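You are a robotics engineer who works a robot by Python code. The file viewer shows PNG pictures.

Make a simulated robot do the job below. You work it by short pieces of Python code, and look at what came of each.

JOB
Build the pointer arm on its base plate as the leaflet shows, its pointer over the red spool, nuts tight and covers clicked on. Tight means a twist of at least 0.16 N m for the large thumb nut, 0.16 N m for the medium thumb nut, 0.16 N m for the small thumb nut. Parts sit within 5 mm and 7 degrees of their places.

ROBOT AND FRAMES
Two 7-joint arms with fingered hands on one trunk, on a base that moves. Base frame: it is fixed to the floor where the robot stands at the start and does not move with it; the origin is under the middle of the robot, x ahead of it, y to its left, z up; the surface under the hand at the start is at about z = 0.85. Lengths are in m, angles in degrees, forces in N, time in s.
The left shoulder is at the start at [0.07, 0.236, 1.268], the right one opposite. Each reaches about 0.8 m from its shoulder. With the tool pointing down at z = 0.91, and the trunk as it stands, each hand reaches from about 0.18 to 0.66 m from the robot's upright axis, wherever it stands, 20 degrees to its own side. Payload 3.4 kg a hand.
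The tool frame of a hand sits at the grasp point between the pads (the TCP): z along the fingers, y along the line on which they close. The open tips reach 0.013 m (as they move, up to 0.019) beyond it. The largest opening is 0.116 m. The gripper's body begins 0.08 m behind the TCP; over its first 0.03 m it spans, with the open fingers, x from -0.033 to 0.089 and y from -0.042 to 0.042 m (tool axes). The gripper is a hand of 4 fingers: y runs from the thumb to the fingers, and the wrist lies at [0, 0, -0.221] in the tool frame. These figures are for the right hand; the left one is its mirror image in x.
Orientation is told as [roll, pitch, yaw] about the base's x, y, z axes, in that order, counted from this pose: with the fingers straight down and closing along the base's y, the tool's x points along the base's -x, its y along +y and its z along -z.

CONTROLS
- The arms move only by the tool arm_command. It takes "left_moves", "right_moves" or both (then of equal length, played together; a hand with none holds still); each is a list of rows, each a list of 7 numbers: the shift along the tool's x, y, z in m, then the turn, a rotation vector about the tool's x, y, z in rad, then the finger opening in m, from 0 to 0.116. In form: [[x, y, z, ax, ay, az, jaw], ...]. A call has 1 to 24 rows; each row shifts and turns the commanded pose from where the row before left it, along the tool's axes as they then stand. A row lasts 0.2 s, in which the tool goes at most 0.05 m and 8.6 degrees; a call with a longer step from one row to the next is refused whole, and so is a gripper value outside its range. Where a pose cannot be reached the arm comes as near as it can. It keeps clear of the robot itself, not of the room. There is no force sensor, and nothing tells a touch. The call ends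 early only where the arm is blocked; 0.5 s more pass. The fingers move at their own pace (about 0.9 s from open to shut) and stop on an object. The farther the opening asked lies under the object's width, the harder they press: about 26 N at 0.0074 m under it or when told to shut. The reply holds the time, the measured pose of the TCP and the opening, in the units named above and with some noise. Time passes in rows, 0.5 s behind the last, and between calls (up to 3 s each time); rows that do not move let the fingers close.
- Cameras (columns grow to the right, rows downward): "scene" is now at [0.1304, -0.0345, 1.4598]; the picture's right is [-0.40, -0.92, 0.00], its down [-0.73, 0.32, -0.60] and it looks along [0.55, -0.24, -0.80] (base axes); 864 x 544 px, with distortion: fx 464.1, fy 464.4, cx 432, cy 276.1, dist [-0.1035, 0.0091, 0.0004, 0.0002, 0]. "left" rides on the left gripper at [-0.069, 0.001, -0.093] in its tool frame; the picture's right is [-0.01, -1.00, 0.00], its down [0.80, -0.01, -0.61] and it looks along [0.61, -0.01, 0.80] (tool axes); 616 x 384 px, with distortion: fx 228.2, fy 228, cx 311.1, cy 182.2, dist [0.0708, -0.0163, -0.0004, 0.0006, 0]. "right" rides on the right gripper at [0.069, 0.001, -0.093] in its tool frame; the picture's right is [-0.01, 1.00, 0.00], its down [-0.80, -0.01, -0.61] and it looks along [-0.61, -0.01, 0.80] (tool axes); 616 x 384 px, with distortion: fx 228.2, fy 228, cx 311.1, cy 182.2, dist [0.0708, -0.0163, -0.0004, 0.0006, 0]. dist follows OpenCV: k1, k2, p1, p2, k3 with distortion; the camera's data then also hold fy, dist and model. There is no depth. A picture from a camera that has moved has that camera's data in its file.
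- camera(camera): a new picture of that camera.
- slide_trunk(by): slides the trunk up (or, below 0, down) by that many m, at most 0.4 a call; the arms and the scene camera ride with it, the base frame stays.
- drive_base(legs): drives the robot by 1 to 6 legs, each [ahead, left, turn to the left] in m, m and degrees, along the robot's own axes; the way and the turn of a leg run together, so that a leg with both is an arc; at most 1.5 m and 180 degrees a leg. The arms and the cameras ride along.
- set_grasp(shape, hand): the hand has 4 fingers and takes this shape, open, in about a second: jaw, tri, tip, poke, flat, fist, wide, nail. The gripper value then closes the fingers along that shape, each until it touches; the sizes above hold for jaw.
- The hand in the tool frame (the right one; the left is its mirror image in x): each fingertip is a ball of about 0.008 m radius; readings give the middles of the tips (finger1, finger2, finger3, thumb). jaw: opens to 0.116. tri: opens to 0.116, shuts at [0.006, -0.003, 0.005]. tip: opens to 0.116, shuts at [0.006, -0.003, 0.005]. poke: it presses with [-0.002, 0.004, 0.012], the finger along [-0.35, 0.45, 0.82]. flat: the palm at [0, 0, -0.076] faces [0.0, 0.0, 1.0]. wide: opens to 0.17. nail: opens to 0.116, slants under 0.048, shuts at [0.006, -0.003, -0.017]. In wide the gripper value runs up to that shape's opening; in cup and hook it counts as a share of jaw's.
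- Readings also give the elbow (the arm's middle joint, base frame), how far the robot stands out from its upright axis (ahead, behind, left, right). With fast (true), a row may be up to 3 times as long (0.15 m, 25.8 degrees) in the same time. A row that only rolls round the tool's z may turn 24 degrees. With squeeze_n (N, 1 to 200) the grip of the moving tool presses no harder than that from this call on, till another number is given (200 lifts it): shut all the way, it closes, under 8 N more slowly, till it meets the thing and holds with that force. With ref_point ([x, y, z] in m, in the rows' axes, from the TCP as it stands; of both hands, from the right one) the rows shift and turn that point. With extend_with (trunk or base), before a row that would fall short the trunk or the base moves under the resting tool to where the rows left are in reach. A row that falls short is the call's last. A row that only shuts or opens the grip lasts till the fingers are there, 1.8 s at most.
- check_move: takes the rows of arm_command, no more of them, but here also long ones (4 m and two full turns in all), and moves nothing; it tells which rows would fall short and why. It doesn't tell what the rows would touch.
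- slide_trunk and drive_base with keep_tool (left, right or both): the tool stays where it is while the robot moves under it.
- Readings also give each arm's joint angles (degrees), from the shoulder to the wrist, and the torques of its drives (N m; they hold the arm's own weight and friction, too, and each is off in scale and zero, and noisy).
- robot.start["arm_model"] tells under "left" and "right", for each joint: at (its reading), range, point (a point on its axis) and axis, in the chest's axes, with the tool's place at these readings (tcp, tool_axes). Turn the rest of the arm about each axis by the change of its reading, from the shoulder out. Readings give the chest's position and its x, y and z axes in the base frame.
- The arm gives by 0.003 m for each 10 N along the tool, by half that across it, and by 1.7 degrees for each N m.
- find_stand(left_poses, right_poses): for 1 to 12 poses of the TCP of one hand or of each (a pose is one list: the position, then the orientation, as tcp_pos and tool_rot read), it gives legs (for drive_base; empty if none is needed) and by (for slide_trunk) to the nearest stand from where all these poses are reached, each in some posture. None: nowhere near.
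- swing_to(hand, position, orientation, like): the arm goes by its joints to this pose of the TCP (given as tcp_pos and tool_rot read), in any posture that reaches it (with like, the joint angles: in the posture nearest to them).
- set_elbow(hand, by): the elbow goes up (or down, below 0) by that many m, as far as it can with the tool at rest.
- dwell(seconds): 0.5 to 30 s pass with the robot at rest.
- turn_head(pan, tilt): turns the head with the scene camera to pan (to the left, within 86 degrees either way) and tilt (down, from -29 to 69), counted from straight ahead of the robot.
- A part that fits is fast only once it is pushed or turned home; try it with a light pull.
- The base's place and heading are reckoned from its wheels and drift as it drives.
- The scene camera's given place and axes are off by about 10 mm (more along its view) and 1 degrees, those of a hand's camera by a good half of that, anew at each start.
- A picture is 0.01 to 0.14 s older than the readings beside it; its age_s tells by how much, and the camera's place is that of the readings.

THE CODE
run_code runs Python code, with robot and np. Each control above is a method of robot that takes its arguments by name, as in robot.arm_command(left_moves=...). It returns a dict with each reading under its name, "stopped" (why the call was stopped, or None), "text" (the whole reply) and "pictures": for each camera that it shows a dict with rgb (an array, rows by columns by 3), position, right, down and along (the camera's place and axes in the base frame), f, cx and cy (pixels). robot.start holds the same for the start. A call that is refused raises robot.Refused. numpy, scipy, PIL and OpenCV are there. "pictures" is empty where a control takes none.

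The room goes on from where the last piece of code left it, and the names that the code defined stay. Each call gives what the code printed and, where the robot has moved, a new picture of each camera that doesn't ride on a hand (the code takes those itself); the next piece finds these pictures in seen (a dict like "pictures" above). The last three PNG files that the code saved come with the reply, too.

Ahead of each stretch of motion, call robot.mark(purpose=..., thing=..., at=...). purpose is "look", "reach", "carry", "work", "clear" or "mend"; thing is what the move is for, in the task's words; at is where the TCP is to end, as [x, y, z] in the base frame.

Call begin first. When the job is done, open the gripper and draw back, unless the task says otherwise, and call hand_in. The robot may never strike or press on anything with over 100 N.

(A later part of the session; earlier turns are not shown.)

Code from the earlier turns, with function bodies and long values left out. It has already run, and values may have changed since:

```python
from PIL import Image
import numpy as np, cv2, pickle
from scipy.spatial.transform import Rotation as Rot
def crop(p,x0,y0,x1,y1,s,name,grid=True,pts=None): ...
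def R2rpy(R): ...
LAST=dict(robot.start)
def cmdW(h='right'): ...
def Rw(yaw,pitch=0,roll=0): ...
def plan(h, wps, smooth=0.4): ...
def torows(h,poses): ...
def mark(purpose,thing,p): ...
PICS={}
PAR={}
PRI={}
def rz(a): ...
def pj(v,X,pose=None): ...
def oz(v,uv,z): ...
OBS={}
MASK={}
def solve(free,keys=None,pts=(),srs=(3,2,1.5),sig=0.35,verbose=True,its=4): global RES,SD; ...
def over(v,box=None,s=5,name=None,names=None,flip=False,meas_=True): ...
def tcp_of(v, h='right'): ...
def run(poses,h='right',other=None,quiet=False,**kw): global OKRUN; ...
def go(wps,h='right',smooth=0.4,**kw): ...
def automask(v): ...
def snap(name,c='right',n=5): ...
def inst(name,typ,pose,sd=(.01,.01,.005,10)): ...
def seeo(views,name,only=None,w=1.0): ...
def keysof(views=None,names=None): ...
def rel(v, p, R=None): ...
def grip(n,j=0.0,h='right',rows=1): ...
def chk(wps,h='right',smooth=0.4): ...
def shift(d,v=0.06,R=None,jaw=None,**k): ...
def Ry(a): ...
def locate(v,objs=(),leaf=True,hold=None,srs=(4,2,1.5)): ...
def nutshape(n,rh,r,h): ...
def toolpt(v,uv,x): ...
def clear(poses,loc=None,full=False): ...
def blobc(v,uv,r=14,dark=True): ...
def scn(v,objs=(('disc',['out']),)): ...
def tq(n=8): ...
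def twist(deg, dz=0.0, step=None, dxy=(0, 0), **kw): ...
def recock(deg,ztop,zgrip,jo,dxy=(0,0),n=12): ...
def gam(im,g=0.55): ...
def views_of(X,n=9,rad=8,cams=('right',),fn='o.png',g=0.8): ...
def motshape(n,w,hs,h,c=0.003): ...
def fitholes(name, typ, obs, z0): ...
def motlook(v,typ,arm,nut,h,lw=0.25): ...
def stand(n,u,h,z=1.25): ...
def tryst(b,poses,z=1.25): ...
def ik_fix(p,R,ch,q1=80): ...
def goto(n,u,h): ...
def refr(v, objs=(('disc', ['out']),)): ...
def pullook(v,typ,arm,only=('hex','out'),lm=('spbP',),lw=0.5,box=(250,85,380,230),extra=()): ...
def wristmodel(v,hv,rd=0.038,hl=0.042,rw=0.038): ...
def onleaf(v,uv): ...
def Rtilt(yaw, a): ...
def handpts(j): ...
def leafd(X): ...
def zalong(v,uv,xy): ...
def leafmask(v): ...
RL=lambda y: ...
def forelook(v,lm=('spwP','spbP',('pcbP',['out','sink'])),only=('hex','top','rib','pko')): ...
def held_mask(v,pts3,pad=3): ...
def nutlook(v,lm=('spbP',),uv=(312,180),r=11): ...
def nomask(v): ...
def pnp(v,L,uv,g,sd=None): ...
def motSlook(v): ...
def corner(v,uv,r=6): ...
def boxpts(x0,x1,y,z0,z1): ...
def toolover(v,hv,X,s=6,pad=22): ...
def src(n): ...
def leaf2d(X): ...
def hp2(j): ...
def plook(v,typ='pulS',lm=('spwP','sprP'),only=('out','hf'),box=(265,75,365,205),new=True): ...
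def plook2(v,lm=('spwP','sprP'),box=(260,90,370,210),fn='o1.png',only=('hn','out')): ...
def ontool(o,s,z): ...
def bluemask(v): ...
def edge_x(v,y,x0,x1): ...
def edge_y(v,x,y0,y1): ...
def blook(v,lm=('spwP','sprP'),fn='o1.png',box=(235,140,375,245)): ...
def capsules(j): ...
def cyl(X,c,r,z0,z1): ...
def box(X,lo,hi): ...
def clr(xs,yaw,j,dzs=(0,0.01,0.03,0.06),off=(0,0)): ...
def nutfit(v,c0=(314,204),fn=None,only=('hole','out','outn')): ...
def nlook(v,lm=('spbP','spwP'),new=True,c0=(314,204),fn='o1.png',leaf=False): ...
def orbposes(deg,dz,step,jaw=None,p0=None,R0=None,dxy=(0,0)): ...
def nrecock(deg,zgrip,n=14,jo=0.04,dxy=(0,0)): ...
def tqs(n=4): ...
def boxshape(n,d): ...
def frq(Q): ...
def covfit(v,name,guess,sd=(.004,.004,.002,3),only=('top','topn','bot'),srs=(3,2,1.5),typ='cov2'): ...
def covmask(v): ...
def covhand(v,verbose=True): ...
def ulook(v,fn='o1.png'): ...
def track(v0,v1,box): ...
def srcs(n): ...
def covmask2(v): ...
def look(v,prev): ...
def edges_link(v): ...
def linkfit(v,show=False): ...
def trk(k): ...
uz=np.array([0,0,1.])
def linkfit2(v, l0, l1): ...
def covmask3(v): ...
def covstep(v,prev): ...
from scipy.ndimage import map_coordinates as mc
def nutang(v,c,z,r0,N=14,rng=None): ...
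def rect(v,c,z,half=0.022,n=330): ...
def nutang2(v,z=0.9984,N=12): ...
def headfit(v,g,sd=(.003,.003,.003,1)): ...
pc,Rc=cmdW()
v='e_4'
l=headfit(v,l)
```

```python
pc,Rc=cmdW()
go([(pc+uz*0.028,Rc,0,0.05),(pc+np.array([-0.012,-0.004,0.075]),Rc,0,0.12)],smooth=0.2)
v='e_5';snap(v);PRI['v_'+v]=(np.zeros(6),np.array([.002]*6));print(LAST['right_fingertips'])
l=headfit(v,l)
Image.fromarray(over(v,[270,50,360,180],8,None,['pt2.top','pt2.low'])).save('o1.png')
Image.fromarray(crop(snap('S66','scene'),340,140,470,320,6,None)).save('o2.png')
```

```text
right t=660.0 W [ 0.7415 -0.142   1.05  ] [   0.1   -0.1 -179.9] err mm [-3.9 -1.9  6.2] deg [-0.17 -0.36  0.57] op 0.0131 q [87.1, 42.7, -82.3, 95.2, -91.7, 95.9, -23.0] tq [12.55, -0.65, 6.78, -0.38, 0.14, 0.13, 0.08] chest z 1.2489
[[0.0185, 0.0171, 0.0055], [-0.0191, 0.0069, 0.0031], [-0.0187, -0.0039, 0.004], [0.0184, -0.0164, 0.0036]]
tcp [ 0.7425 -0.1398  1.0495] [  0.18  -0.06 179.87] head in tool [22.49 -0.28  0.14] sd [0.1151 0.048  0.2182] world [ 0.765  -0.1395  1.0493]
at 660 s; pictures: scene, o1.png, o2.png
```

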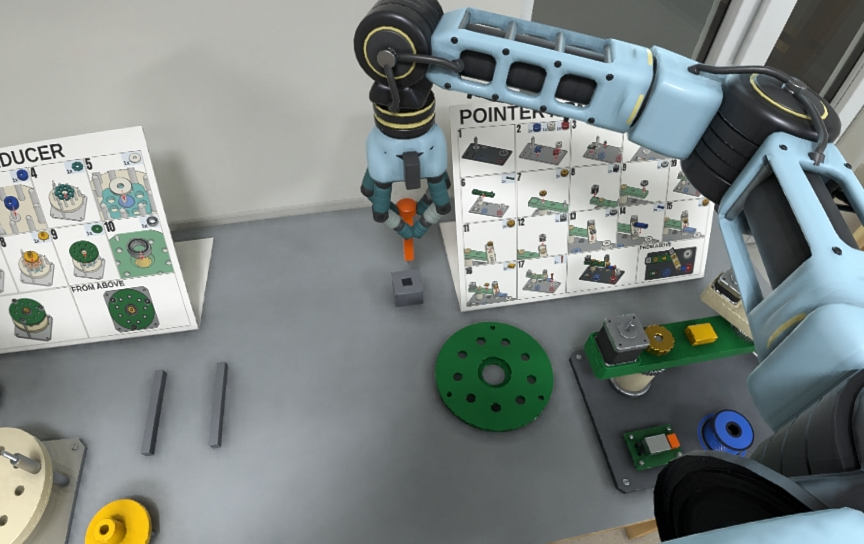

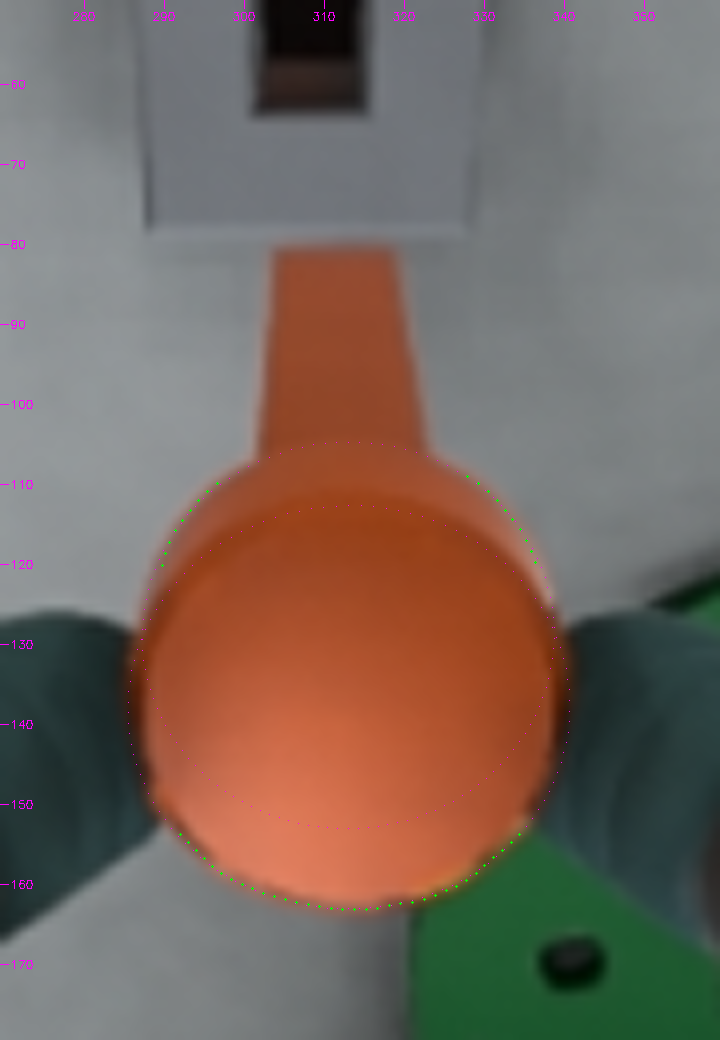

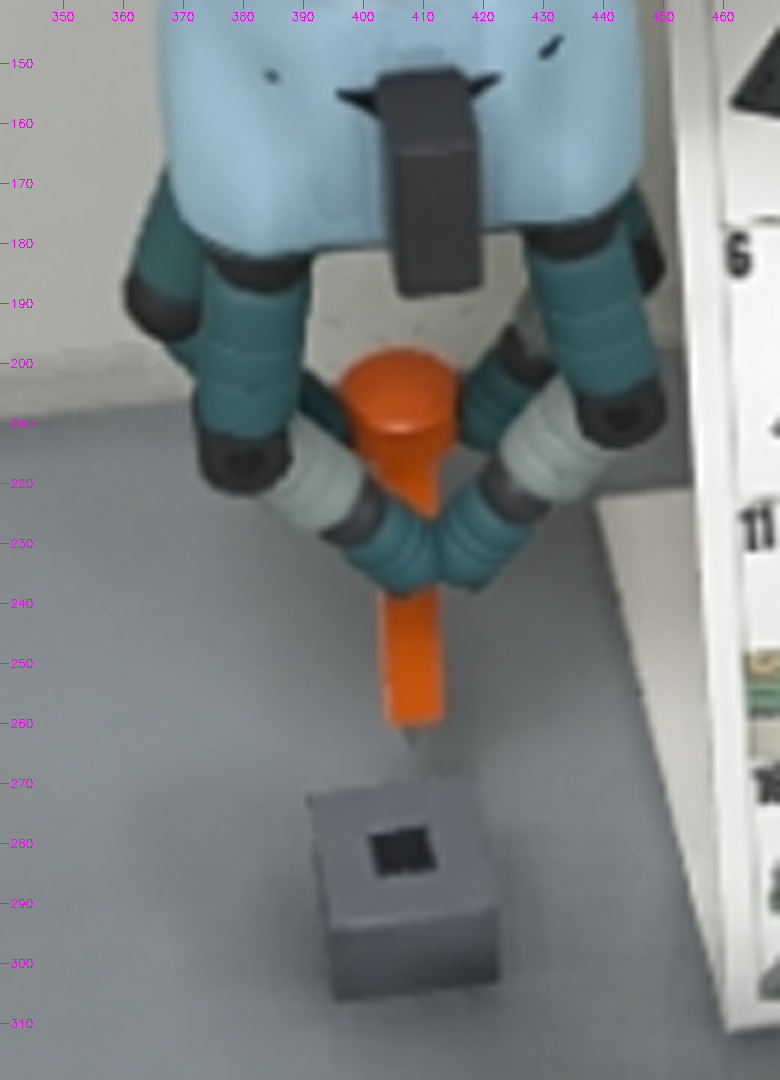

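```python
from scipy.optimize import least_squares
def orange(v):
    im=PICS[v]['rgb'].astype(float);return im[...,0]-im[...,2]
def cross(p,xs,rising,lo=None,hi=None):
    lo=(p[:6].mean() if rising else p[-6:].mean());hi=(p[-6:].mean() if rising else p[:6].mean());f=np.clip((p-lo)/(hi-lo),0,1)
    L=(xs[1]-xs[0])*f.sum();return xs[-1]+(xs[1]-xs[0])/2-L if rising else xs[0]-(xs[1]-xs[0])/2+L
def shaftmeas(v,rows=range(84,104,2),xc=311.3,y0=80):
    g=PICS[v]['rgb'].astype(float);o=g[...,0]-g[...,2];E=[]
    for y in rows:
        r=o[y];idx=np.where(r[295:330]>r[int(xc)]*0.5)[0]+295;a,b=idx[0],idx[-1]
        xs=np.arange(a-4,a+4,0.25);xl=cross(mc(o,[np.full_like(xs,y),xs],order=1),xs,True)
        xs=np.arange(b-4,b+4,0.25);xr=cross(mc(o,[np.full_like(xs,y),xs],order=1),xs,False);E.append((y,xl,xr))
    B=[]
    for x in np.arange(xc-5,xc+5.1,1):
        ys=np.arange(y0-4,y0+4,0.25);B.append((x,cross(mc(o,[ys,np.full_like(ys,x)],order=1),ys,True)))
    return np.array(E),np.array(B)
E,B=shaftmeas('e_5');print(E.round(2),B.round(2))
def shaftres(x,v,E,B,l):
    a,L,tx,ty,yaw=x;t,R=tcp_of(v);Q=Rot.from_rotvec([tx,ty,0]).as_matrix()@rz(yaw);W=lambda p:t+(l+np.atleast_2d(p)@Q.T)@R.T
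    r=[];zs=np.linspace(0.02,0.12,30)
    for sg,k in((-1,1),(1,2)):
        uv=pj(v,W(np.c_[np.full(30,a/2),np.full(30,sg*a/2),zs]));r+=list(np.interp(E[:,0],uv[::-1,1],uv[::-1,0])-E[:,k])
    uv=pj(v,W(np.c_[np.full(9,a/2),np.linspace(-a/2,a/2,9),np.full(9,L)]));r+=list(np.interp(B[:,0],uv[:,0],uv[:,1])-B[:,1])
    return np.array(r)
s=least_squares(lambda x:shaftres(x,'e_5',E,B,l)/0.15,[0.012,0.09,0,0,0],x_scale=[.001,.01,.01,.01,1])
print(s.x,np.degrees(s.x[2:4]),np.sqrt(np.diag(np.linalg.inv(s.jac.T@s.jac))),np.abs(s.fun).mean()*.15)
SX=s.x.copy();a,L,tx,ty,yaw=SX;t,R=tcp_of('e_5');Q=Rot.from_rotvec([tx,ty,0]).as_matrix()@rz(yaw);W_=lambda p:t+(l+np.atleast_2d(p)@Q.T)@R.T
print(pj('S66',W_([[0,0,0],[-a/2,-a/2,L],[-a/2,a/2,L],[0,0,0.108],[-0.0129,0,0],[0.0129,0,0]])))
im=crop(PICS['S66'],385,190,435,275,12,None);Image.fromarray(im).save('p1.png')
```

```text
[[ 84.   303.56 319.3 ]
 [ 86.   303.47 319.53]
 [ 88.   303.39 319.81]
 [ 90.   303.18 320.26]
 [ 92.   302.83 320.47]
 [ 94.   302.72 320.85]
 [ 96.   302.64 321.39]
 [ 98.   302.51 321.6 ]
 [100.   302.3  321.87]
 [102.   302.11 322.28]] [[306.3   80.51]
 [307.3   80.49]
 [308.3   80.49]
 [309.3   80.48]
 [310.3   80.47]
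 [311.3   80.47]
 [312.3   80.46]
 [313.3   80.46]
 [314.3   80.47]
 [315.3   80.47]
 [316.3   80.46]]
[ 0.012   0.1036  0.0135 -0.0527  0.339 ] [ 0.7749 -3.0189] [0.0002 0.0046 0.001  0.0092 0.6136] 0.043556514421370617
[[404.8444 205.5478]
 [403.6525 265.7719]
 [412.203  264.7773]
 [407.4723 264.2362]
 [406.1578 212.3903]
 [403.571  198.9108]]
at 660 s; pictures: p1.png
```

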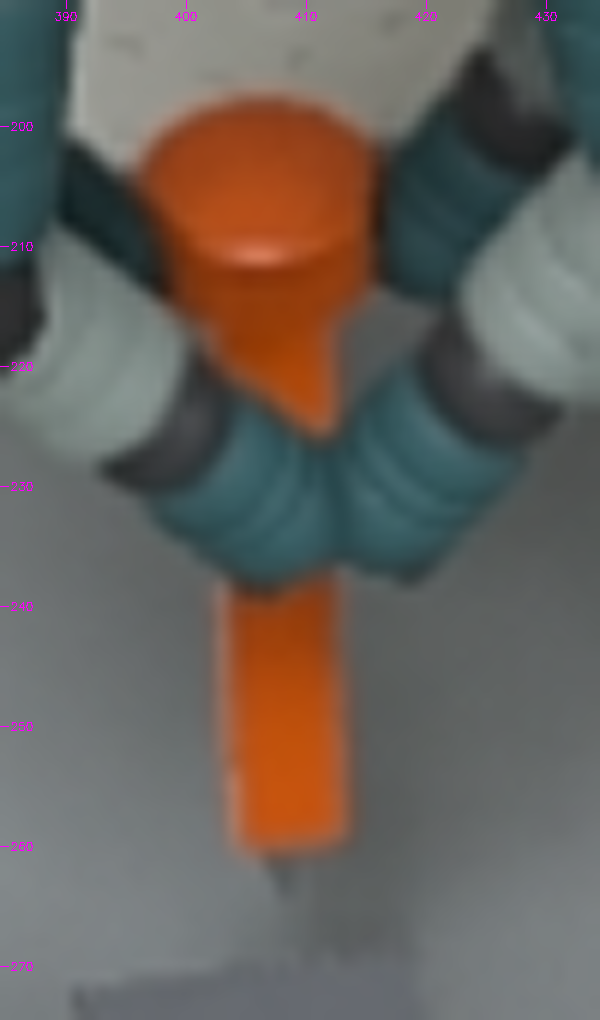

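```python
def sceneres(x):
    a,L,tx,ty,yaw=x;Q=Rot.from_rotvec([tx,ty,0]).as_matrix()@rz(yaw);W=lambda p:t+(l+np.atleast_2d(p)@Q.T)@R.T
    uv=pj('S66',W([[0,0,0],[-a/2,0,L]]));return (uv[1]-uv[0]-np.array([408.9-406.3,260.3-204.3]))/0.5
s=least_squares(lambda x:np.r_[shaftres(x,'e_5',E,B,l)/0.15,sceneres(x)],SX,x_scale=[.001,.01,.01,.01,1])
print(s.x,np.degrees(s.x[2:4]),np.sqrt(np.diag(np.linalg.inv(s.jac.T@s.jac))),np.abs(s.fun[:-2]).mean()*.15,s.fun[-2:]*.5)
SX=s.x.copy();a,L,tx,ty,yaw=SX;Q=Rot.from_rotvec([tx,ty,0]).as_matrix()@rz(yaw)
print('end in tool',l+Q@[0,0,L])
for zt in (0.104,0.108,0.112):print(zt,pj('S66',t+R@(l+Q@[0,0,zt]))[0]+[1.5,-1.2])
for n in ['bluP']:print(PAR['o_'+n],PAR['d_blu'])
```

```text
[ 0.0118  0.0975  0.0141 -0.0398  0.4116] [ 0.8074 -2.2811] [0.     0.0008 0.0009 0.0019 0.6044] 0.04901717429123711 [0.1815 0.1064]
end in tool [ 0.0186 -0.0016  0.0976]
0.104 [408.7154 260.4272]
0.108 [408.7966 262.3178]
0.112 [408.8772 264.1909]
[  0.4749  -0.6161   1.0053 -90.9648  -0.6781   1.5678] [0.0144 0.0292 0.015  0.07   0.013  0.0146 0.0147 0.0066]
at 660 s; pictures: none, as the robot has not moved
```

```python
hole=np.array([0.4758,-0.6880,1.005])
Rs=Rw(179.8);Rh=Rs@Q.T
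def tcp_for(headtop,Rh): return np.array(headtop)-Rh@l
phov=tcp_for(hole+uz*0.124,Rh);pend=tcp_for(hole+uz*0.011,Rh)
print(phov,pend,R2rpy(Rh))
offc=np.array([-0.001,-0.002,0.006])
wps=[((0.67,-0.19,1.125),Rw(180),0,0.18),((0.595,-0.31,1.158),Rw(180),0,0.2),((0.55,-0.47,1.158),Rh,0,0.2),(phov-offc+np.array([0.008,0.02,0.018]),Rh,0,0.2),(phov-offc,Rh,0,0.08)]
P=plan('right',wps,0.4);clear(P,loc=np.array([l+Q@[0,0,z] for z in (0.05,0.112)]));print(chk(wps,'right',0.4),len(P))
r=robot.check_move(right_moves=torows('right',[(w[0],w[1],0) for w in wps]+[(pend-offc,Rh,0)]));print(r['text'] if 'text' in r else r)
print(srcs('tryst'))
```

```text
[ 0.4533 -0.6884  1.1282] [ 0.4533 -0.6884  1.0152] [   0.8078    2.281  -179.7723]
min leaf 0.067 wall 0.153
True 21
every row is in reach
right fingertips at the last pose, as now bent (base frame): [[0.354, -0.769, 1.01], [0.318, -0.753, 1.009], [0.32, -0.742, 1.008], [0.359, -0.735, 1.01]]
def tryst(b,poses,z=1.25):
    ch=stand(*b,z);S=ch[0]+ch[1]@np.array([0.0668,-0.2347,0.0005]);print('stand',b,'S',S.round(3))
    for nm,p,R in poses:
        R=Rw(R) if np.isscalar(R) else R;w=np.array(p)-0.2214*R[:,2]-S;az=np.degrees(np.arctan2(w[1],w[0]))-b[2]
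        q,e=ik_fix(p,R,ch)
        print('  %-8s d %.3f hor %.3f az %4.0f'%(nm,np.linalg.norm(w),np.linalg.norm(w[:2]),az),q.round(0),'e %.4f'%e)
at 660 s; pictures: scene
```

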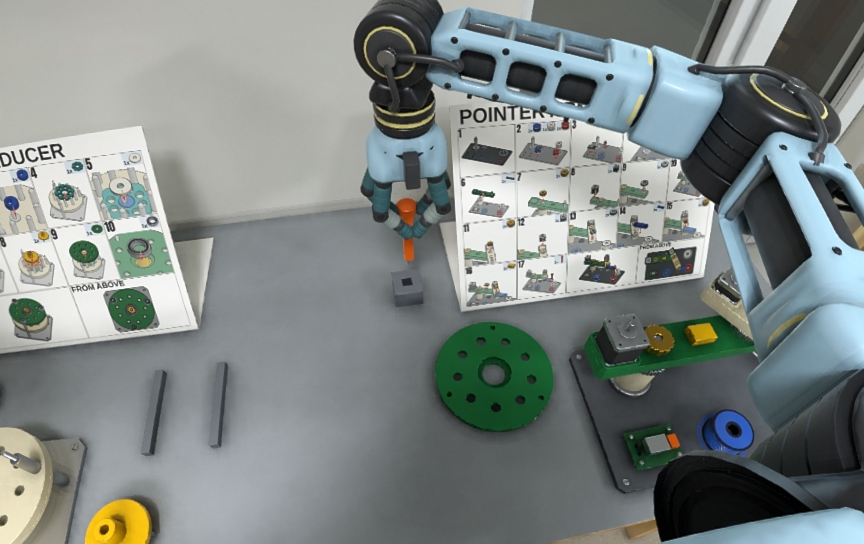

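```python
mark('carry','orange pointer into the blue link',pend)
run(P)
v='e_6';snap(v);PRI['v_'+v]=(np.zeros(6),np.array([.003]*6));print(LAST['right_fingertips'],LAST['right_elbow'] if 'right_elbow' in LAST else '')
Image.fromarray(crop(PICS[v],0,0,616,384,2,None)).save('o1.png')
Image.fromarray(crop(PICS[v],255,30,375,170,7,None)).save('o2.png')
```

```text
right t=665.1 W [ 0.4519 -0.6883  1.1268] [   0.7    2.6 -179.4] err mm [-2.4 -1.9  4.6] deg [ 0.11 -0.32  0.37] op 0.013 q [85.7, 144.3, -72.6, 102.9, -82.7, 100.9, -115.9] tq [-3.75, 0.39, 6.23, -0.58, 0.12, -0.1, 0.13] chest z 1.2481
[[0.0185, 0.0171, 0.0055], [-0.0191, 0.0069, 0.0031], [-0.0187, -0.0039, 0.004], [0.0184, -0.0164, 0.0036]] [0.0992, -0.5548, 1.2747]
at 665 s; pictures: scene, o1.png, o2.png
```

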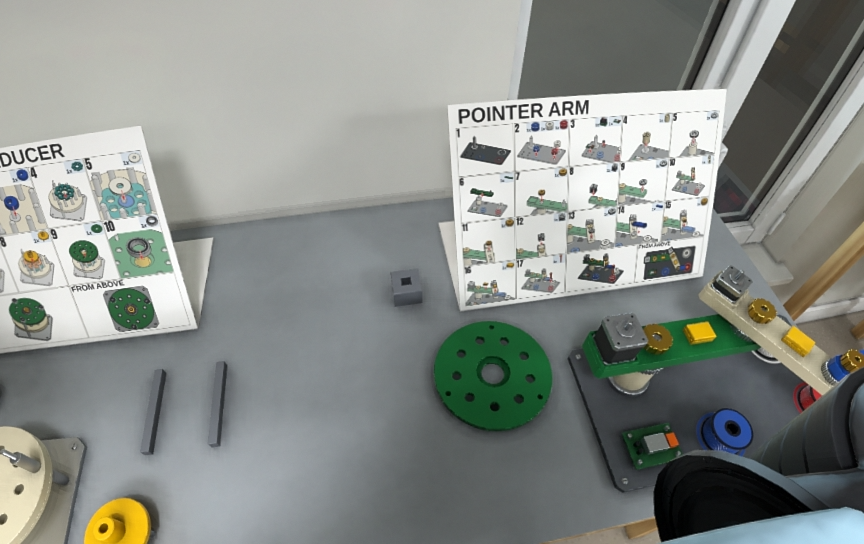

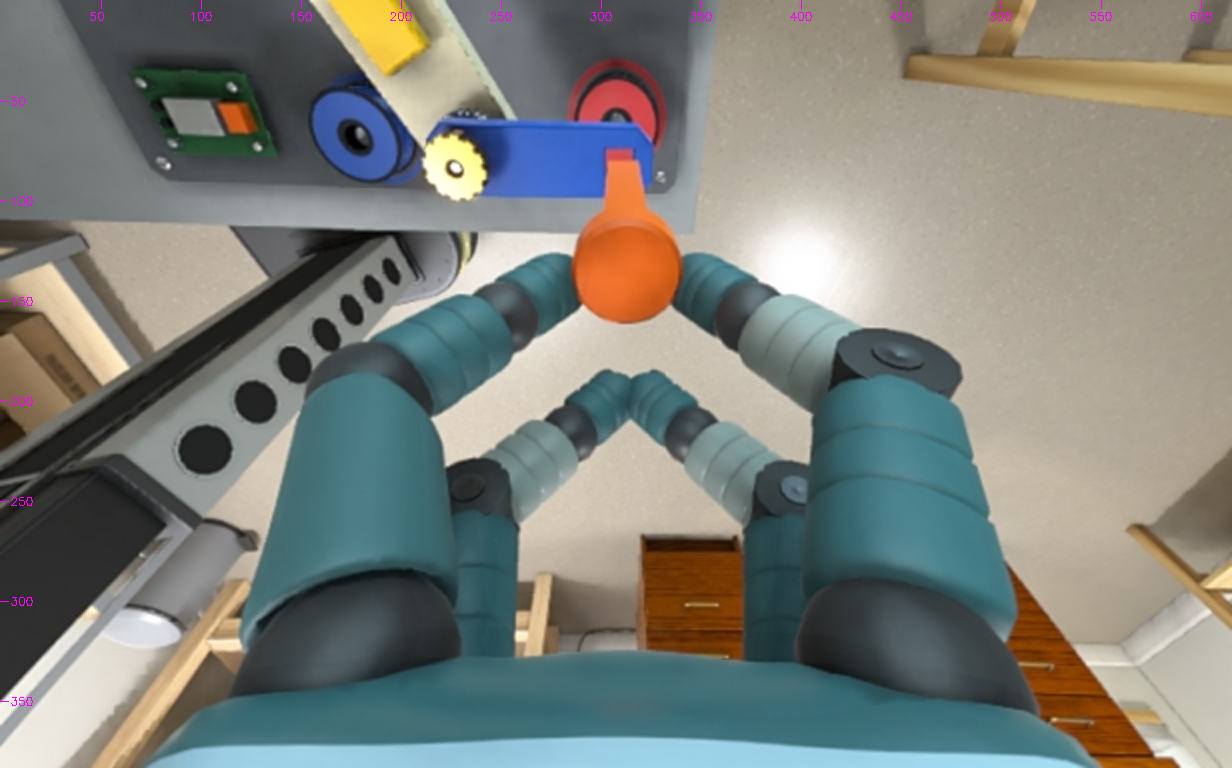

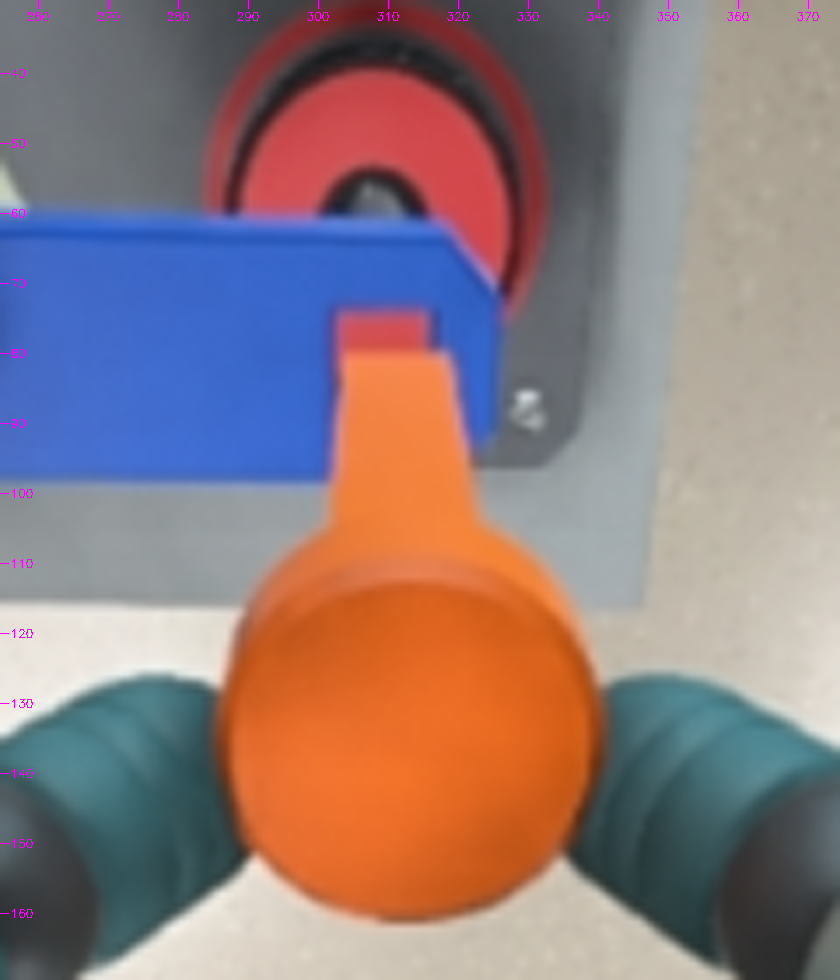

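```python
v='e_6'
locate(v,['spbP',('pcbP',['out']),'sprP'],leaf=False) if False else None
def ptrmask(v):
    automask(v);m=MASK[v].astype(np.uint8)
    cv2.fillPoly(m,[np.array([[301,77],[321,77],[327,106],[298,106]])],1);cv2.circle(m,(313,133),33,1,-1);MASK[v]=m>0
ptrmask(v);m=MASK[v].copy();m[58:101,205:330]=True;MASK[v]=m
for o in ['spbP','sprP']:seeo(v,o)
seeo(v,'pcbP',['out'])
solve(['v_'+v],keys=keysof([v]),srs=(4,2,1.5),verbose=False);print((PAR['v_'+v]*1000).round(1),(SD['v_'+v]*1000).round(1),{k[1]:round(float(np.median(np.abs(x))),2) for k,x in RES.items() if len(x)>8})
def shaftfit(v,l0,x0):
    l=headfit(v,l0,sd=(.002,.002,.0003,1))
    o=PICS[v]['rgb'].astype(float)
    E,B=shaftmeas2(v)
    s=least_squares(lambda x:shaftres([x0[0],x0[1],*x],v,E,B,l)/0.15,x0[2:],x_scale=[.01,.01,1]);x=np.r_[x0[:2],s.x]
    Q=Rot.from_rotvec([x[2],x[3],0]).as_matrix()@rz(x[4]);t,R=tcp_of(v);e=t+R@(l+Q@[0,0,x[1]]);Rs=R@Q
    print('tilt',np.degrees(x[2:4]).round(2),'yaw %.2f'%x[4],'res %.2f'%(np.abs(s.fun).mean()*.15),'end',e.round(4),'shaft rpy',R2rpy(Rs).round(2));return l,x,Q,e
def shaftmeas2(v,rows=range(83,102,2),xc=311,y0=80):
    g=PICS[v]['rgb'].astype(float);o=g[...,0]-g[...,2];o2=g[...,1]-g[...,2];E=[]
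    for y in rows:
        r=o[y];idx=np.where(r[296:328]>(r[xc]+r[297])*0.5)[0]+296;a,b=idx[0],idx[-1]
        xs=np.arange(a-3.5,a+3.5,0.25);xl=cross(mc(o2,[np.full_like(xs,y),xs],order=1),xs,True)
        xs=np.arange(b-3.5,b+3.5,0.25);xr=cross(mc(o2,[np.full_like(xs,y),xs],order=1),xs,False);E.append((y,xl,xr))
    B=[]
    for x in np.arange(xc-5,xc+3.1,1):
        ys=np.arange(y0-3.5,y0+3.5,0.25);B.append((x,cross(mc(g[...,1],[ys,np.full_like(ys,x)],order=1),ys,True)))
    return np.array(E),np.array(B)
print(*[x.round(2) for x in shaftmeas2(v)])
l6,X6,Q6,e6=shaftfit(v,l+[0.0009,0,0],SX)
ptrmask(v)
for k in keysof(None,['b3']):del OBS[k]
inst('b3','blu',[0.4755,-0.6175,1.005,-90.5,0,0],(.003,.003,.001,2,.5,.5));m=MASK[v].copy();m[60:102,205:250]=True;MASK[v]=m
ks=seeo(v,'b3',['sq','top']);solve(['o_b3'],keys=ks,srs=(3,2,1.2))
Image.fromarray(over(v,[200,40,345,115],8,None,['b3.sq','b3.top','b3.hex','sprP.lab','sprP.hub'])).save('p1.png')
```

```text
[-0.3 -2.9  0.2  3.8  0.7 -1.4] [0.9 0.6 0.5 1.8 2.7 0.6] {'spbP.lab': 0.11, 'spbP.hub': 0.12, 'sprP.lab': 0.08, 'sprP.hub': 0.04, 'pcbP.out': 0.37}
[[ 83.   302.97 319.08]
 [ 85.   303.02 319.32]
 [ 87.   303.06 319.54]
 [ 89.   302.9  320.03]
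 [ 91.   302.76 320.27]
 [ 93.   302.67 320.45]
 [ 95.   302.61 320.98]
 [ 97.   302.52 321.62]
 [ 99.   302.03 321.9 ]
 [101.   301.84 322.17]] [[306.    79.9 ]
 [307.    79.89]
 [308.    79.89]
 [309.    79.94]
 [310.    79.9 ]
 [311.    79.91]
 [312.    79.91]
 [313.    79.91]
 [314.    79.91]]
tcp [ 0.4524 -0.6896  1.1266] [   0.7     2.63 -179.41] head in tool [23.7  -0.33  0.83] sd [0.086  0.0486 0.1802] world [ 0.4761 -0.689   1.1269]
tilt [ 1.01 -2.85] yaw 1.39 res 0.10 end [ 0.4757 -0.6885  1.0293] shaft rpy [ -0.3   -0.23 179.19]
med|r| {'e_6': 0.02}
o_b3 [  0.4751  -0.6173   1.005  -89.6507   0.0215  -0.0008] sd [0.0004 0.0001 0.001  0.4623 0.4969 0.4998]
at 665 s; pictures: p1.png
```

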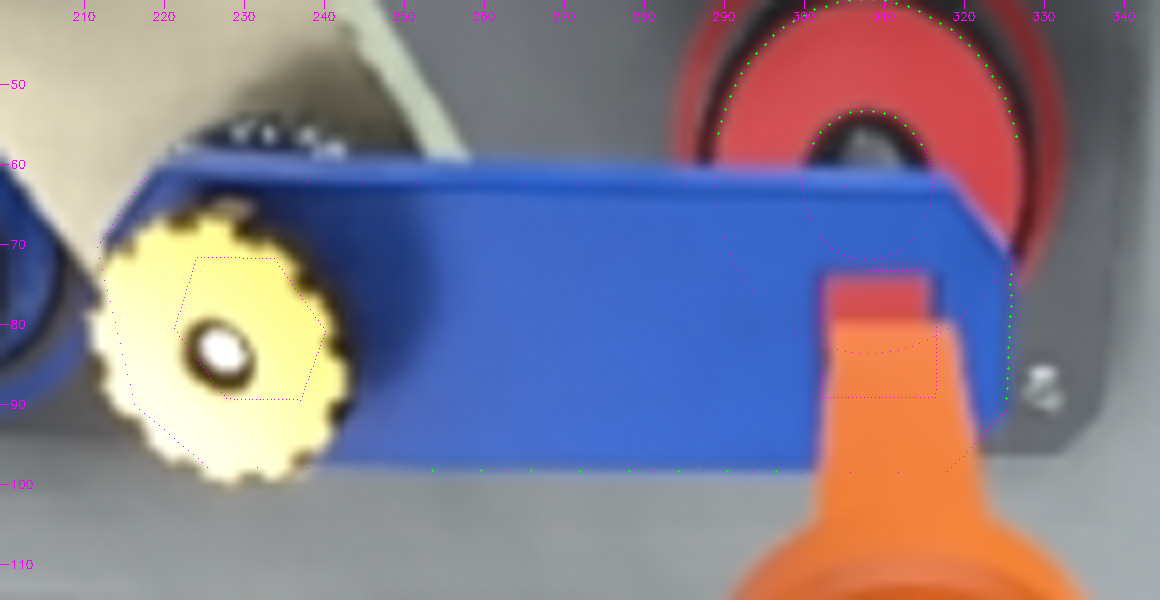

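```python
def holemeas(v,r0=74):
    g=PICS[v]['rgb'].astype(float);o=g[...,0]
    ys=np.arange(r0-3,r0+3,0.25);ye=np.mean([cross(mc(o,[ys,np.full_like(ys,x)],order=1),ys,True) for x in range(306,314)])
    yy=ye+2.5;xs=np.arange(299,306,0.25);xl=cross(mc(o,[np.full_like(xs,yy),xs],order=1),xs,True);xs=np.arange(312.5,319.5,0.25);xr=cross(mc(o,[np.full_like(xs,yy),xs],order=1),xs,False)
    return ye,xl,xr
ye,xl,xr=holemeas('e_6');print(ye,xl,xr,oz('e_6',((xl+xr)/2,ye),1.005),oz('e_6',(xl,ye+2.5),0.995),oz('e_6',(xr,ye+2.5),0.995))
ob=PAR['o_b3'];hole=np.r_[ob[:2]+0.07*np.array([np.cos(np.radians(ob[3])),np.sin(np.radians(ob[3]))]),1.005];print(hole)
def aimend(v,l,Q,L,pos,yaw):
    Rh=Rw(yaw)@Q.T;return rel(v,np.array(pos)-Rh@(l+Q@[0,0,L]),Rh)
p,R=aimend('e_6',l6,Q6,X6[1],hole+uz*0.0035,180.2);print((p-cmdW()[0])*1000,R2rpy(R),R2rpy(cmdW()[1]))
```

```text
73.88452598900858 302.45338340091376 315.76993979975697 [ 0.4818 -0.6871  1.005 ] [ 0.478  -0.6809  0.995 ] [ 0.478  -0.6932  0.995 ]
[ 0.4756 -0.6873  1.005 ]
[ -0.5324   1.2725 -20.9354] [   1.1061    2.5005 -178.7471] [   0.8078    2.281  -179.7723]
at 665 s; pictures: none, as the robot has not moved
```

```python
hole=np.array([0.4754,-0.6872,1.005])
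p,R=aimend('e_6',l6,Q6,X6[1],hole+uz*0.0035,180.2)
go([(p+uz*0.012,R,0,0.05),(p,R,0,0.04)],smooth=0.2)
def ptrlook(v,prev,l,X):
    snap(v);PRI['v_'+v]=(PAR['v_'+prev].copy(),np.array([.002]*6));PAR['v_'+v]=PAR['v_'+prev].copy()
    ptrmask(v);m=MASK[v].copy();m[58:106,195:335]=True;MASK[v]=m
    for o in ['spbP','sprP']:seeo(v,o)
    seeo(v,'pcbP',['out'])
    solve(['v_'+v],keys=keysof([v]),srs=(4,2,1.5),verbose=False);print((PAR['v_'+v]*1000).round(1),{k[1]:round(float(np.median(np.abs(x))),2) for k,x in RES.items() if len(x)>8})
    return shaftfit(v,l,X)
l7,X7,Q7,e7=ptrlook('e_7','e_6',l6,X6);v='e_7'
ptrmask(v);m=MASK[v].copy();m[58:110,190:245]=True;MASK[v]=m
for k in keysof(None,['b3']):del OBS[k]
inst('b3','blu',PAR['o_b3'].copy(),(.002,.002,.0005,1,.3,.3));ks=seeo(v,'b3',['top']);solve(['o_b3'],keys=ks,srs=(3,2,1.2))
ob=PAR['o_b3'];print('hole',ob[:2]+0.07*np.array([np.cos(np.radians(ob[3])),np.sin(np.radians(ob[3]))]))
Image.fromarray(over(v,[270,50,345,115],14,None,['b3.sq','b3.top'])).save('o1.png')
```

```text
right t=666.4 W [ 0.4531 -0.6869  1.1052] [   0.9    3.1 -178.3] err mm [-0.5 -1.9  3.9] deg [ 0.22 -0.59  0.45] op 0.013 q [87.1, 145.4, -76.4, 104.9, -84.0, 97.7, -116.7] tq [-3.49, 0.86, 6.15, -0.61, 0.1, -0.08, 0.08] chest z 1.2481
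[-1.1 -4.   0.3  5.6  1.5 -0.4] {'spbP.lab': 0.13, 'spbP.hub': 0.16, 'sprP.lab': 0.05, 'pcbP.out': 0.46}
tcp [ 0.4536 -0.6875  1.1046] [   0.64    3.12 -178.35] head in tool [23.76 -0.37  0.98] sd [0.0847 0.0486 0.1787] world [ 0.4773 -0.6865  1.105 ]
tilt [ 0.71 -2.84] yaw -0.57 res 0.08 end [ 0.4778 -0.6863  1.0074] shaft rpy [  -0.07    0.29 -177.79]
med|r| {'e_7': 0.11}
o_b3 [  0.4758  -0.6174   1.005  -90.1025   0.0159  -0.004 ] sd [0.0003 0.0001 0.0005 0.3127 0.2984 0.2999]
hole [ 0.4757 -0.6874]
at 666 s; pictures: scene, o1.png
```

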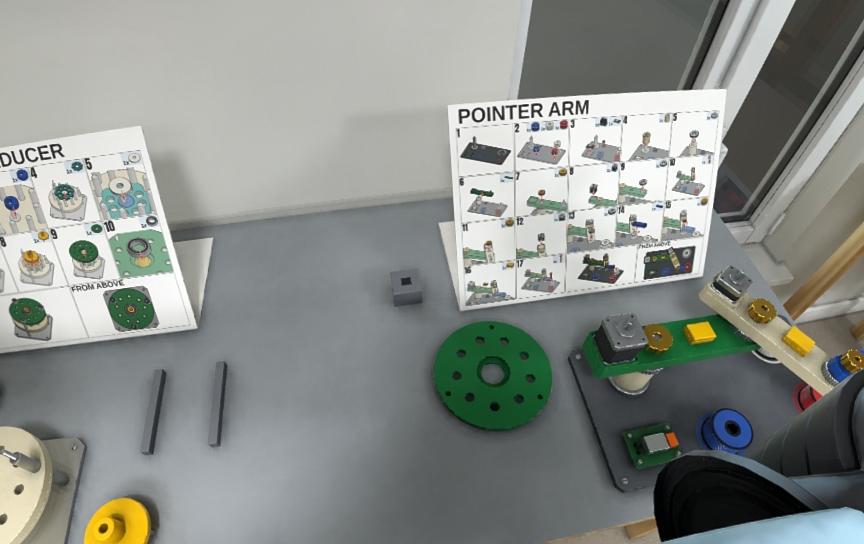

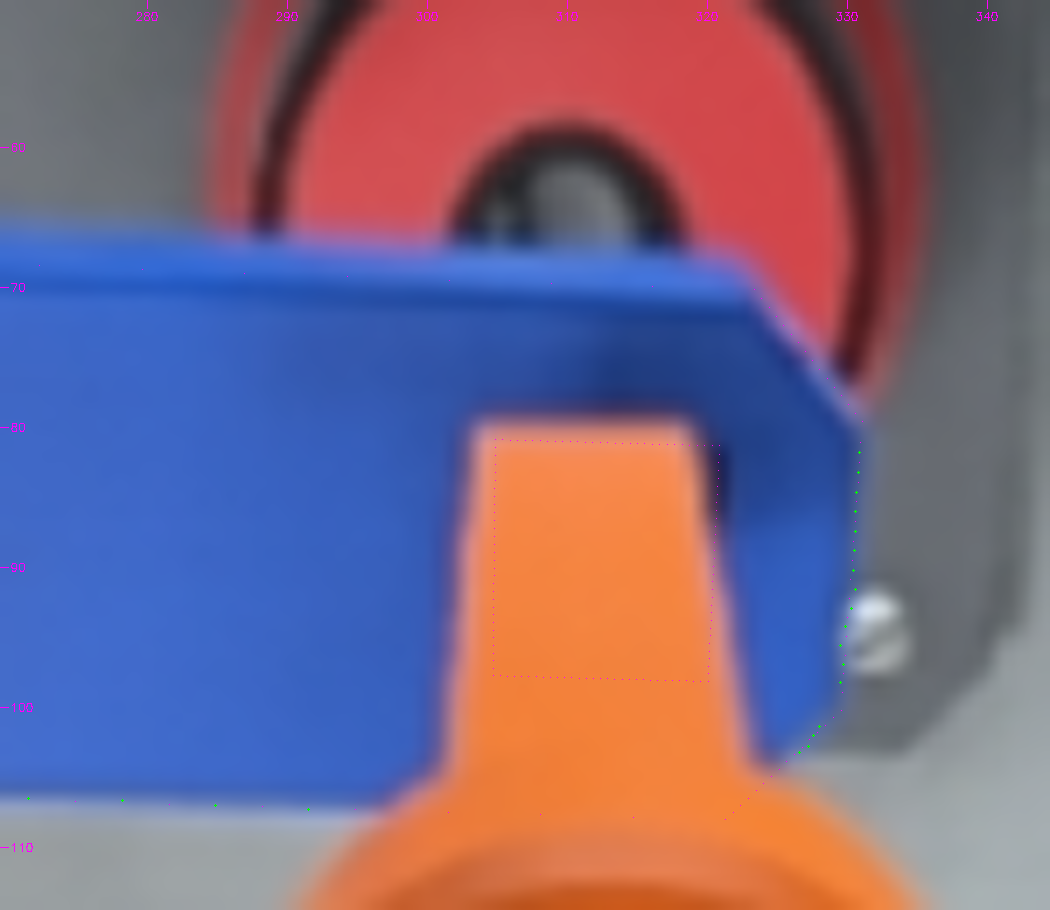

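```python
hole=np.array([0.4756,-0.6874,1.005])
X7[4]=0.4;Q7=Rot.from_rotvec([X7[2],X7[3],0]).as_matrix()@rz(0.4)
p,R=aimend('e_7',l7,Q7,X7[1],hole+uz*0.002,179.9);print((p-cmdW()[0])*1000)
go([(p,R,0,0.015)],smooth=0.2)
l8,X8,Q8,e8=ptrlook('e_8','e_7',l7,X7);v='e_8'
def holefit(v):
    ptrmask(v);m=MASK[v].copy();m[58:110,190:245]=True;MASK[v]=m
    for k in keysof(None,['b3']):del OBS[k]
    inst('b3','blu',PAR['o_b3'].copy(),(.002,.002,.0005,1,.3,.3));ks=seeo(v,'b3',['top']);solve(['o_b3'],keys=ks,srs=(3,2,1.2),verbose=False)
    ob=PAR['o_b3'];h=ob[:2]+0.07*np.array([np.cos(np.radians(ob[3])),np.sin(np.radians(ob[3]))]);print('link',ob.round(4),'hole',h);return h
h=holefit(v);print('miss',(e8[:2]-h)*1000)
Image.fromarray(over(v,[270,50,345,115],14,None,['b3.sq','b3.top'])).save('p1.png')
```

```text
[-1.7581 -0.3733 -0.3114]
right t=667.2 W [ 0.4517 -0.6865  1.104 ] [   1.4    3.  -179.6] err mm [-0.2 -1.2  3. ] deg [-0.21 -0.77  0.47] op 0.013 q [86.9, 145.9, -76.4, 105.4, -84.2, 97.4, -115.5] tq [-4.09, 0.74, 6.53, -1.11, 0.19, 0.05, 0.13] chest z 1.2481
[-1.2 -3.4  0.   5.3  2.1  0.8] {'spbP.lab': 0.09, 'spbP.hub': 0.12, 'sprP.lab': 0.07, 'pcbP.out': 0.52}
tcp [ 0.4518 -0.688   1.1041] [   0.92    2.97 -179.58] head in tool [23.63 -0.31  1.16] sd [0.0882 0.0498 0.1832] world [ 0.4754 -0.6875  1.1041]
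tilt [ 0.76 -2.65] yaw -1.30 res 0.07 end [ 0.476  -0.6878  1.0066] shaft rpy [   0.17    0.32 -178.31]
link [  0.476   -0.6176   1.005  -89.9504   0.0054   0.0001] hole [ 0.4761 -0.6876]
miss [-0.1448 -0.2232]
at 667 s; pictures: scene, p1.png
```

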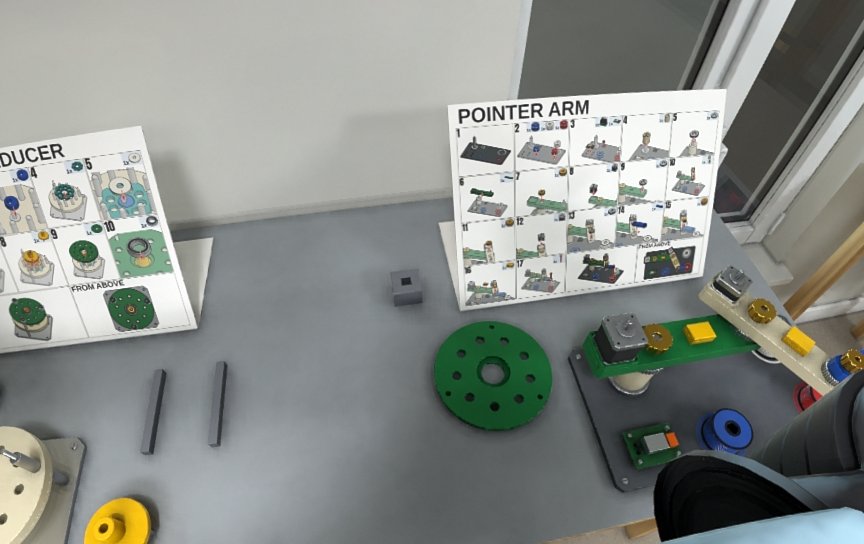

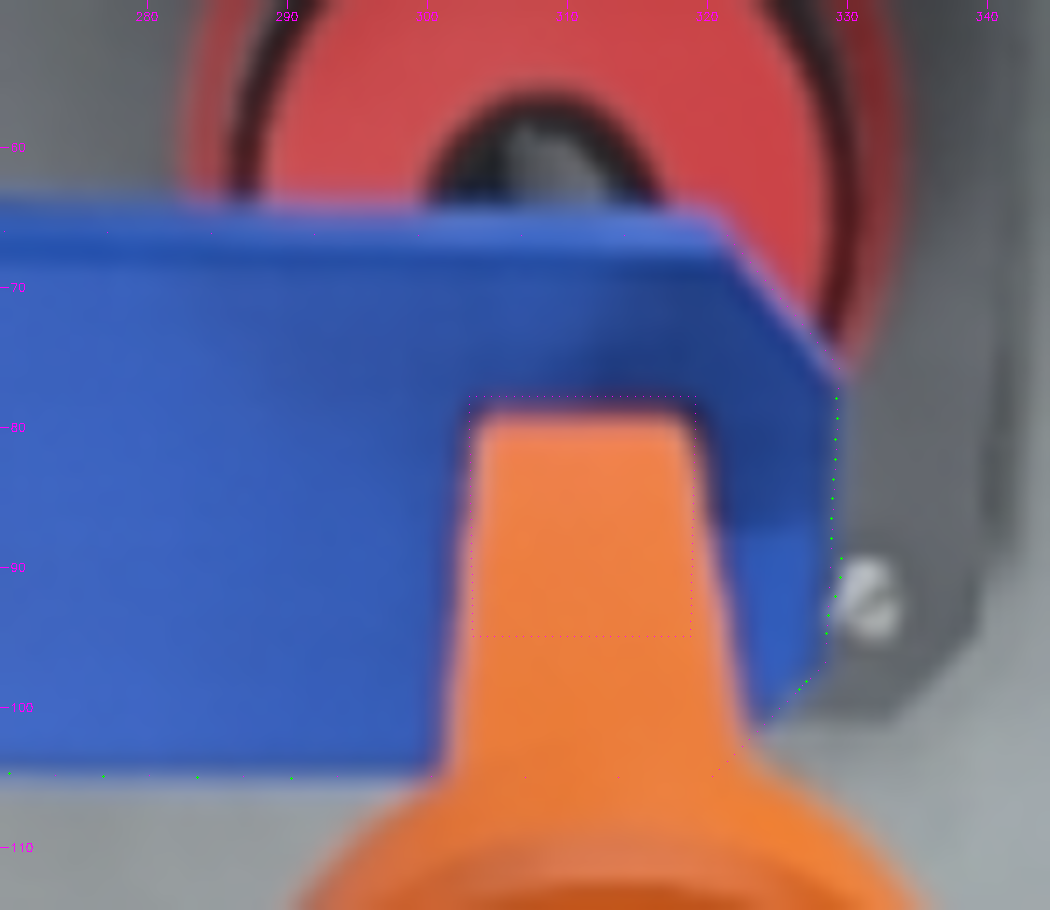

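```python
shift([0,0,-0.0065],v=0.02)
l9,X9,Q9,e9=ptrlook('e_9','e_8',l8,X8);v='e_9'
h=holefit(v);print('miss',(e9[:2]-h)*1000)
Image.fromarray(over(v,[270,50,350,170],8,None,['b3.sq','b3.top','pt2.top'])).save('o1.png')
pc,Rc=cmdW()
print(robot.check_move(right_moves=torows('right',[(pc-uz*d,Rc,0) for d in (0.02,0.04,0.06,0.085)]))['text'])
```

```text
right t=668.1 W [ 0.4504 -0.6869  1.0984] [   1.4    3.  -179.6] err mm [-1.5 -1.6  3.9] deg [-0.21 -0.77  0.47] op 0.0131 q [87.1, 146.1, -77.4, 105.5, -84.6, 96.7, -115.5] tq [-3.74, 0.67, 6.16, -0.5, 0.1, -0.08, 0.07] chest z 1.2481
[-0.1 -4.2  0.5  6.3  1.4  0.7] {'spbP.lab': 0.11, 'spbP.hub': 0.12, 'sprP.lab': 0.05, 'pcbP.out': 0.32}
tcp [ 0.4516 -0.6884  1.0987] [   0.92    2.95 -179.67] head in tool [23.66 -0.46  1.13] sd [0.0892 0.0503 0.1838] world [ 0.4753 -0.6878  1.0987]
tilt [ 0.48 -2.81] yaw -0.62 res 0.13 end [ 0.4755 -0.6886  1.0012] shaft rpy [   0.44    0.13 -179.08]
link [  0.4758  -0.6175   1.005  -89.7553  -0.0156   0.0061] hole [ 0.4761 -0.6875]
miss [-0.6055 -1.0625]
every row is in reach
right fingertips at the last pose, as now bent (base frame): [[0.352, -0.768, 1.011], [0.316, -0.752, 1.009], [0.318, -0.741, 1.009], [0.357, -0.734, 1.011]]
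at 668 s; pictures: scene, o1.png
```

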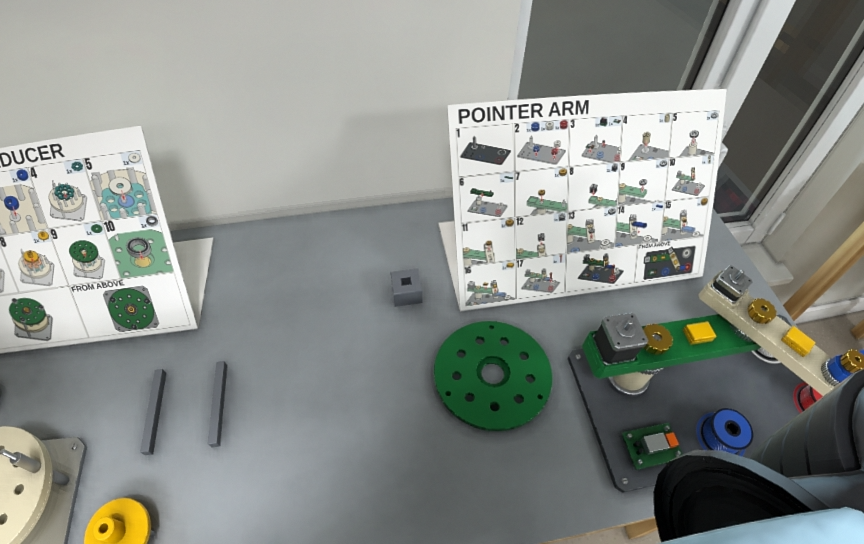

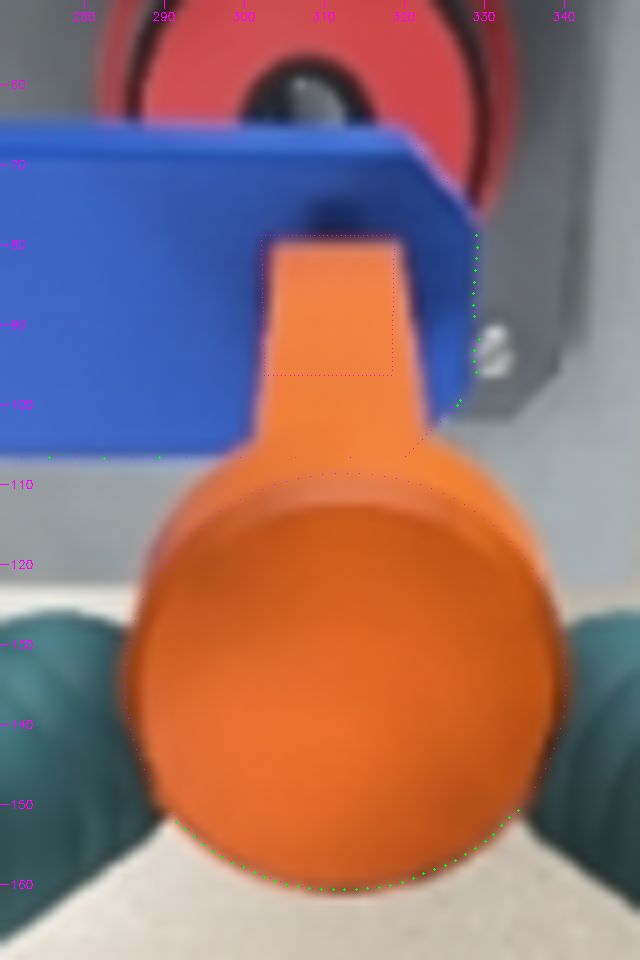

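```python
pc,Rc=cmdW()
go([(pc+np.array([0.0003,0.0003,-0.012]),Rc,0,0.03),(pc+np.array([0.0005,0.0003,-0.0755]),Rc,0,0.06)],smooth=0.3)
v='e_10';snap(v);PRI['v_'+v]=(PAR['v_e_9'].copy(),np.array([.002]*6));PAR['v_'+v]=PAR['v_e_9'].copy()
l10=headfit(v,l9,sd=(.002,.002,.001,1));print(LAST['right_fingertips'])
Image.fromarray(crop(PICS[v],0,0,616,384,2,None)).save('p1.png')
Image.fromarray(over(v,[250,60,380,190],7,None,['b3.sq','b3.top','pt2.top','pt2.low'],meas_=False)).save('p2.png')
```

```text
right t=670.4 W [ 0.4534 -0.6878  1.0244] [   1.3    3.  -179.6] err mm [ 1.  -2.7  5.4] deg [-0.11 -0.77  0.48] op 0.0134 q [93.1, 146.8, -91.3, 106.9, -92.2, 87.8, -115.6] tq [-3.73, -0.46, 6.06, 0.21, 0.19, -0.06, 0.11] chest z 1.2513
tcp [ 0.4534 -0.6895  1.0242] [   0.89    2.96 -179.57] head in tool [24.14 -0.19  0.45] sd [0.096  0.047  0.2137] world [ 0.4775 -0.6891  1.0249]
[[0.019, 0.0171, 0.0039], [-0.0191, 0.0069, 0.0031], [-0.0187, -0.0039, 0.004], [0.0184, -0.0164, 0.0036]]
at 670 s; pictures: scene, p1.png, p2.png
```

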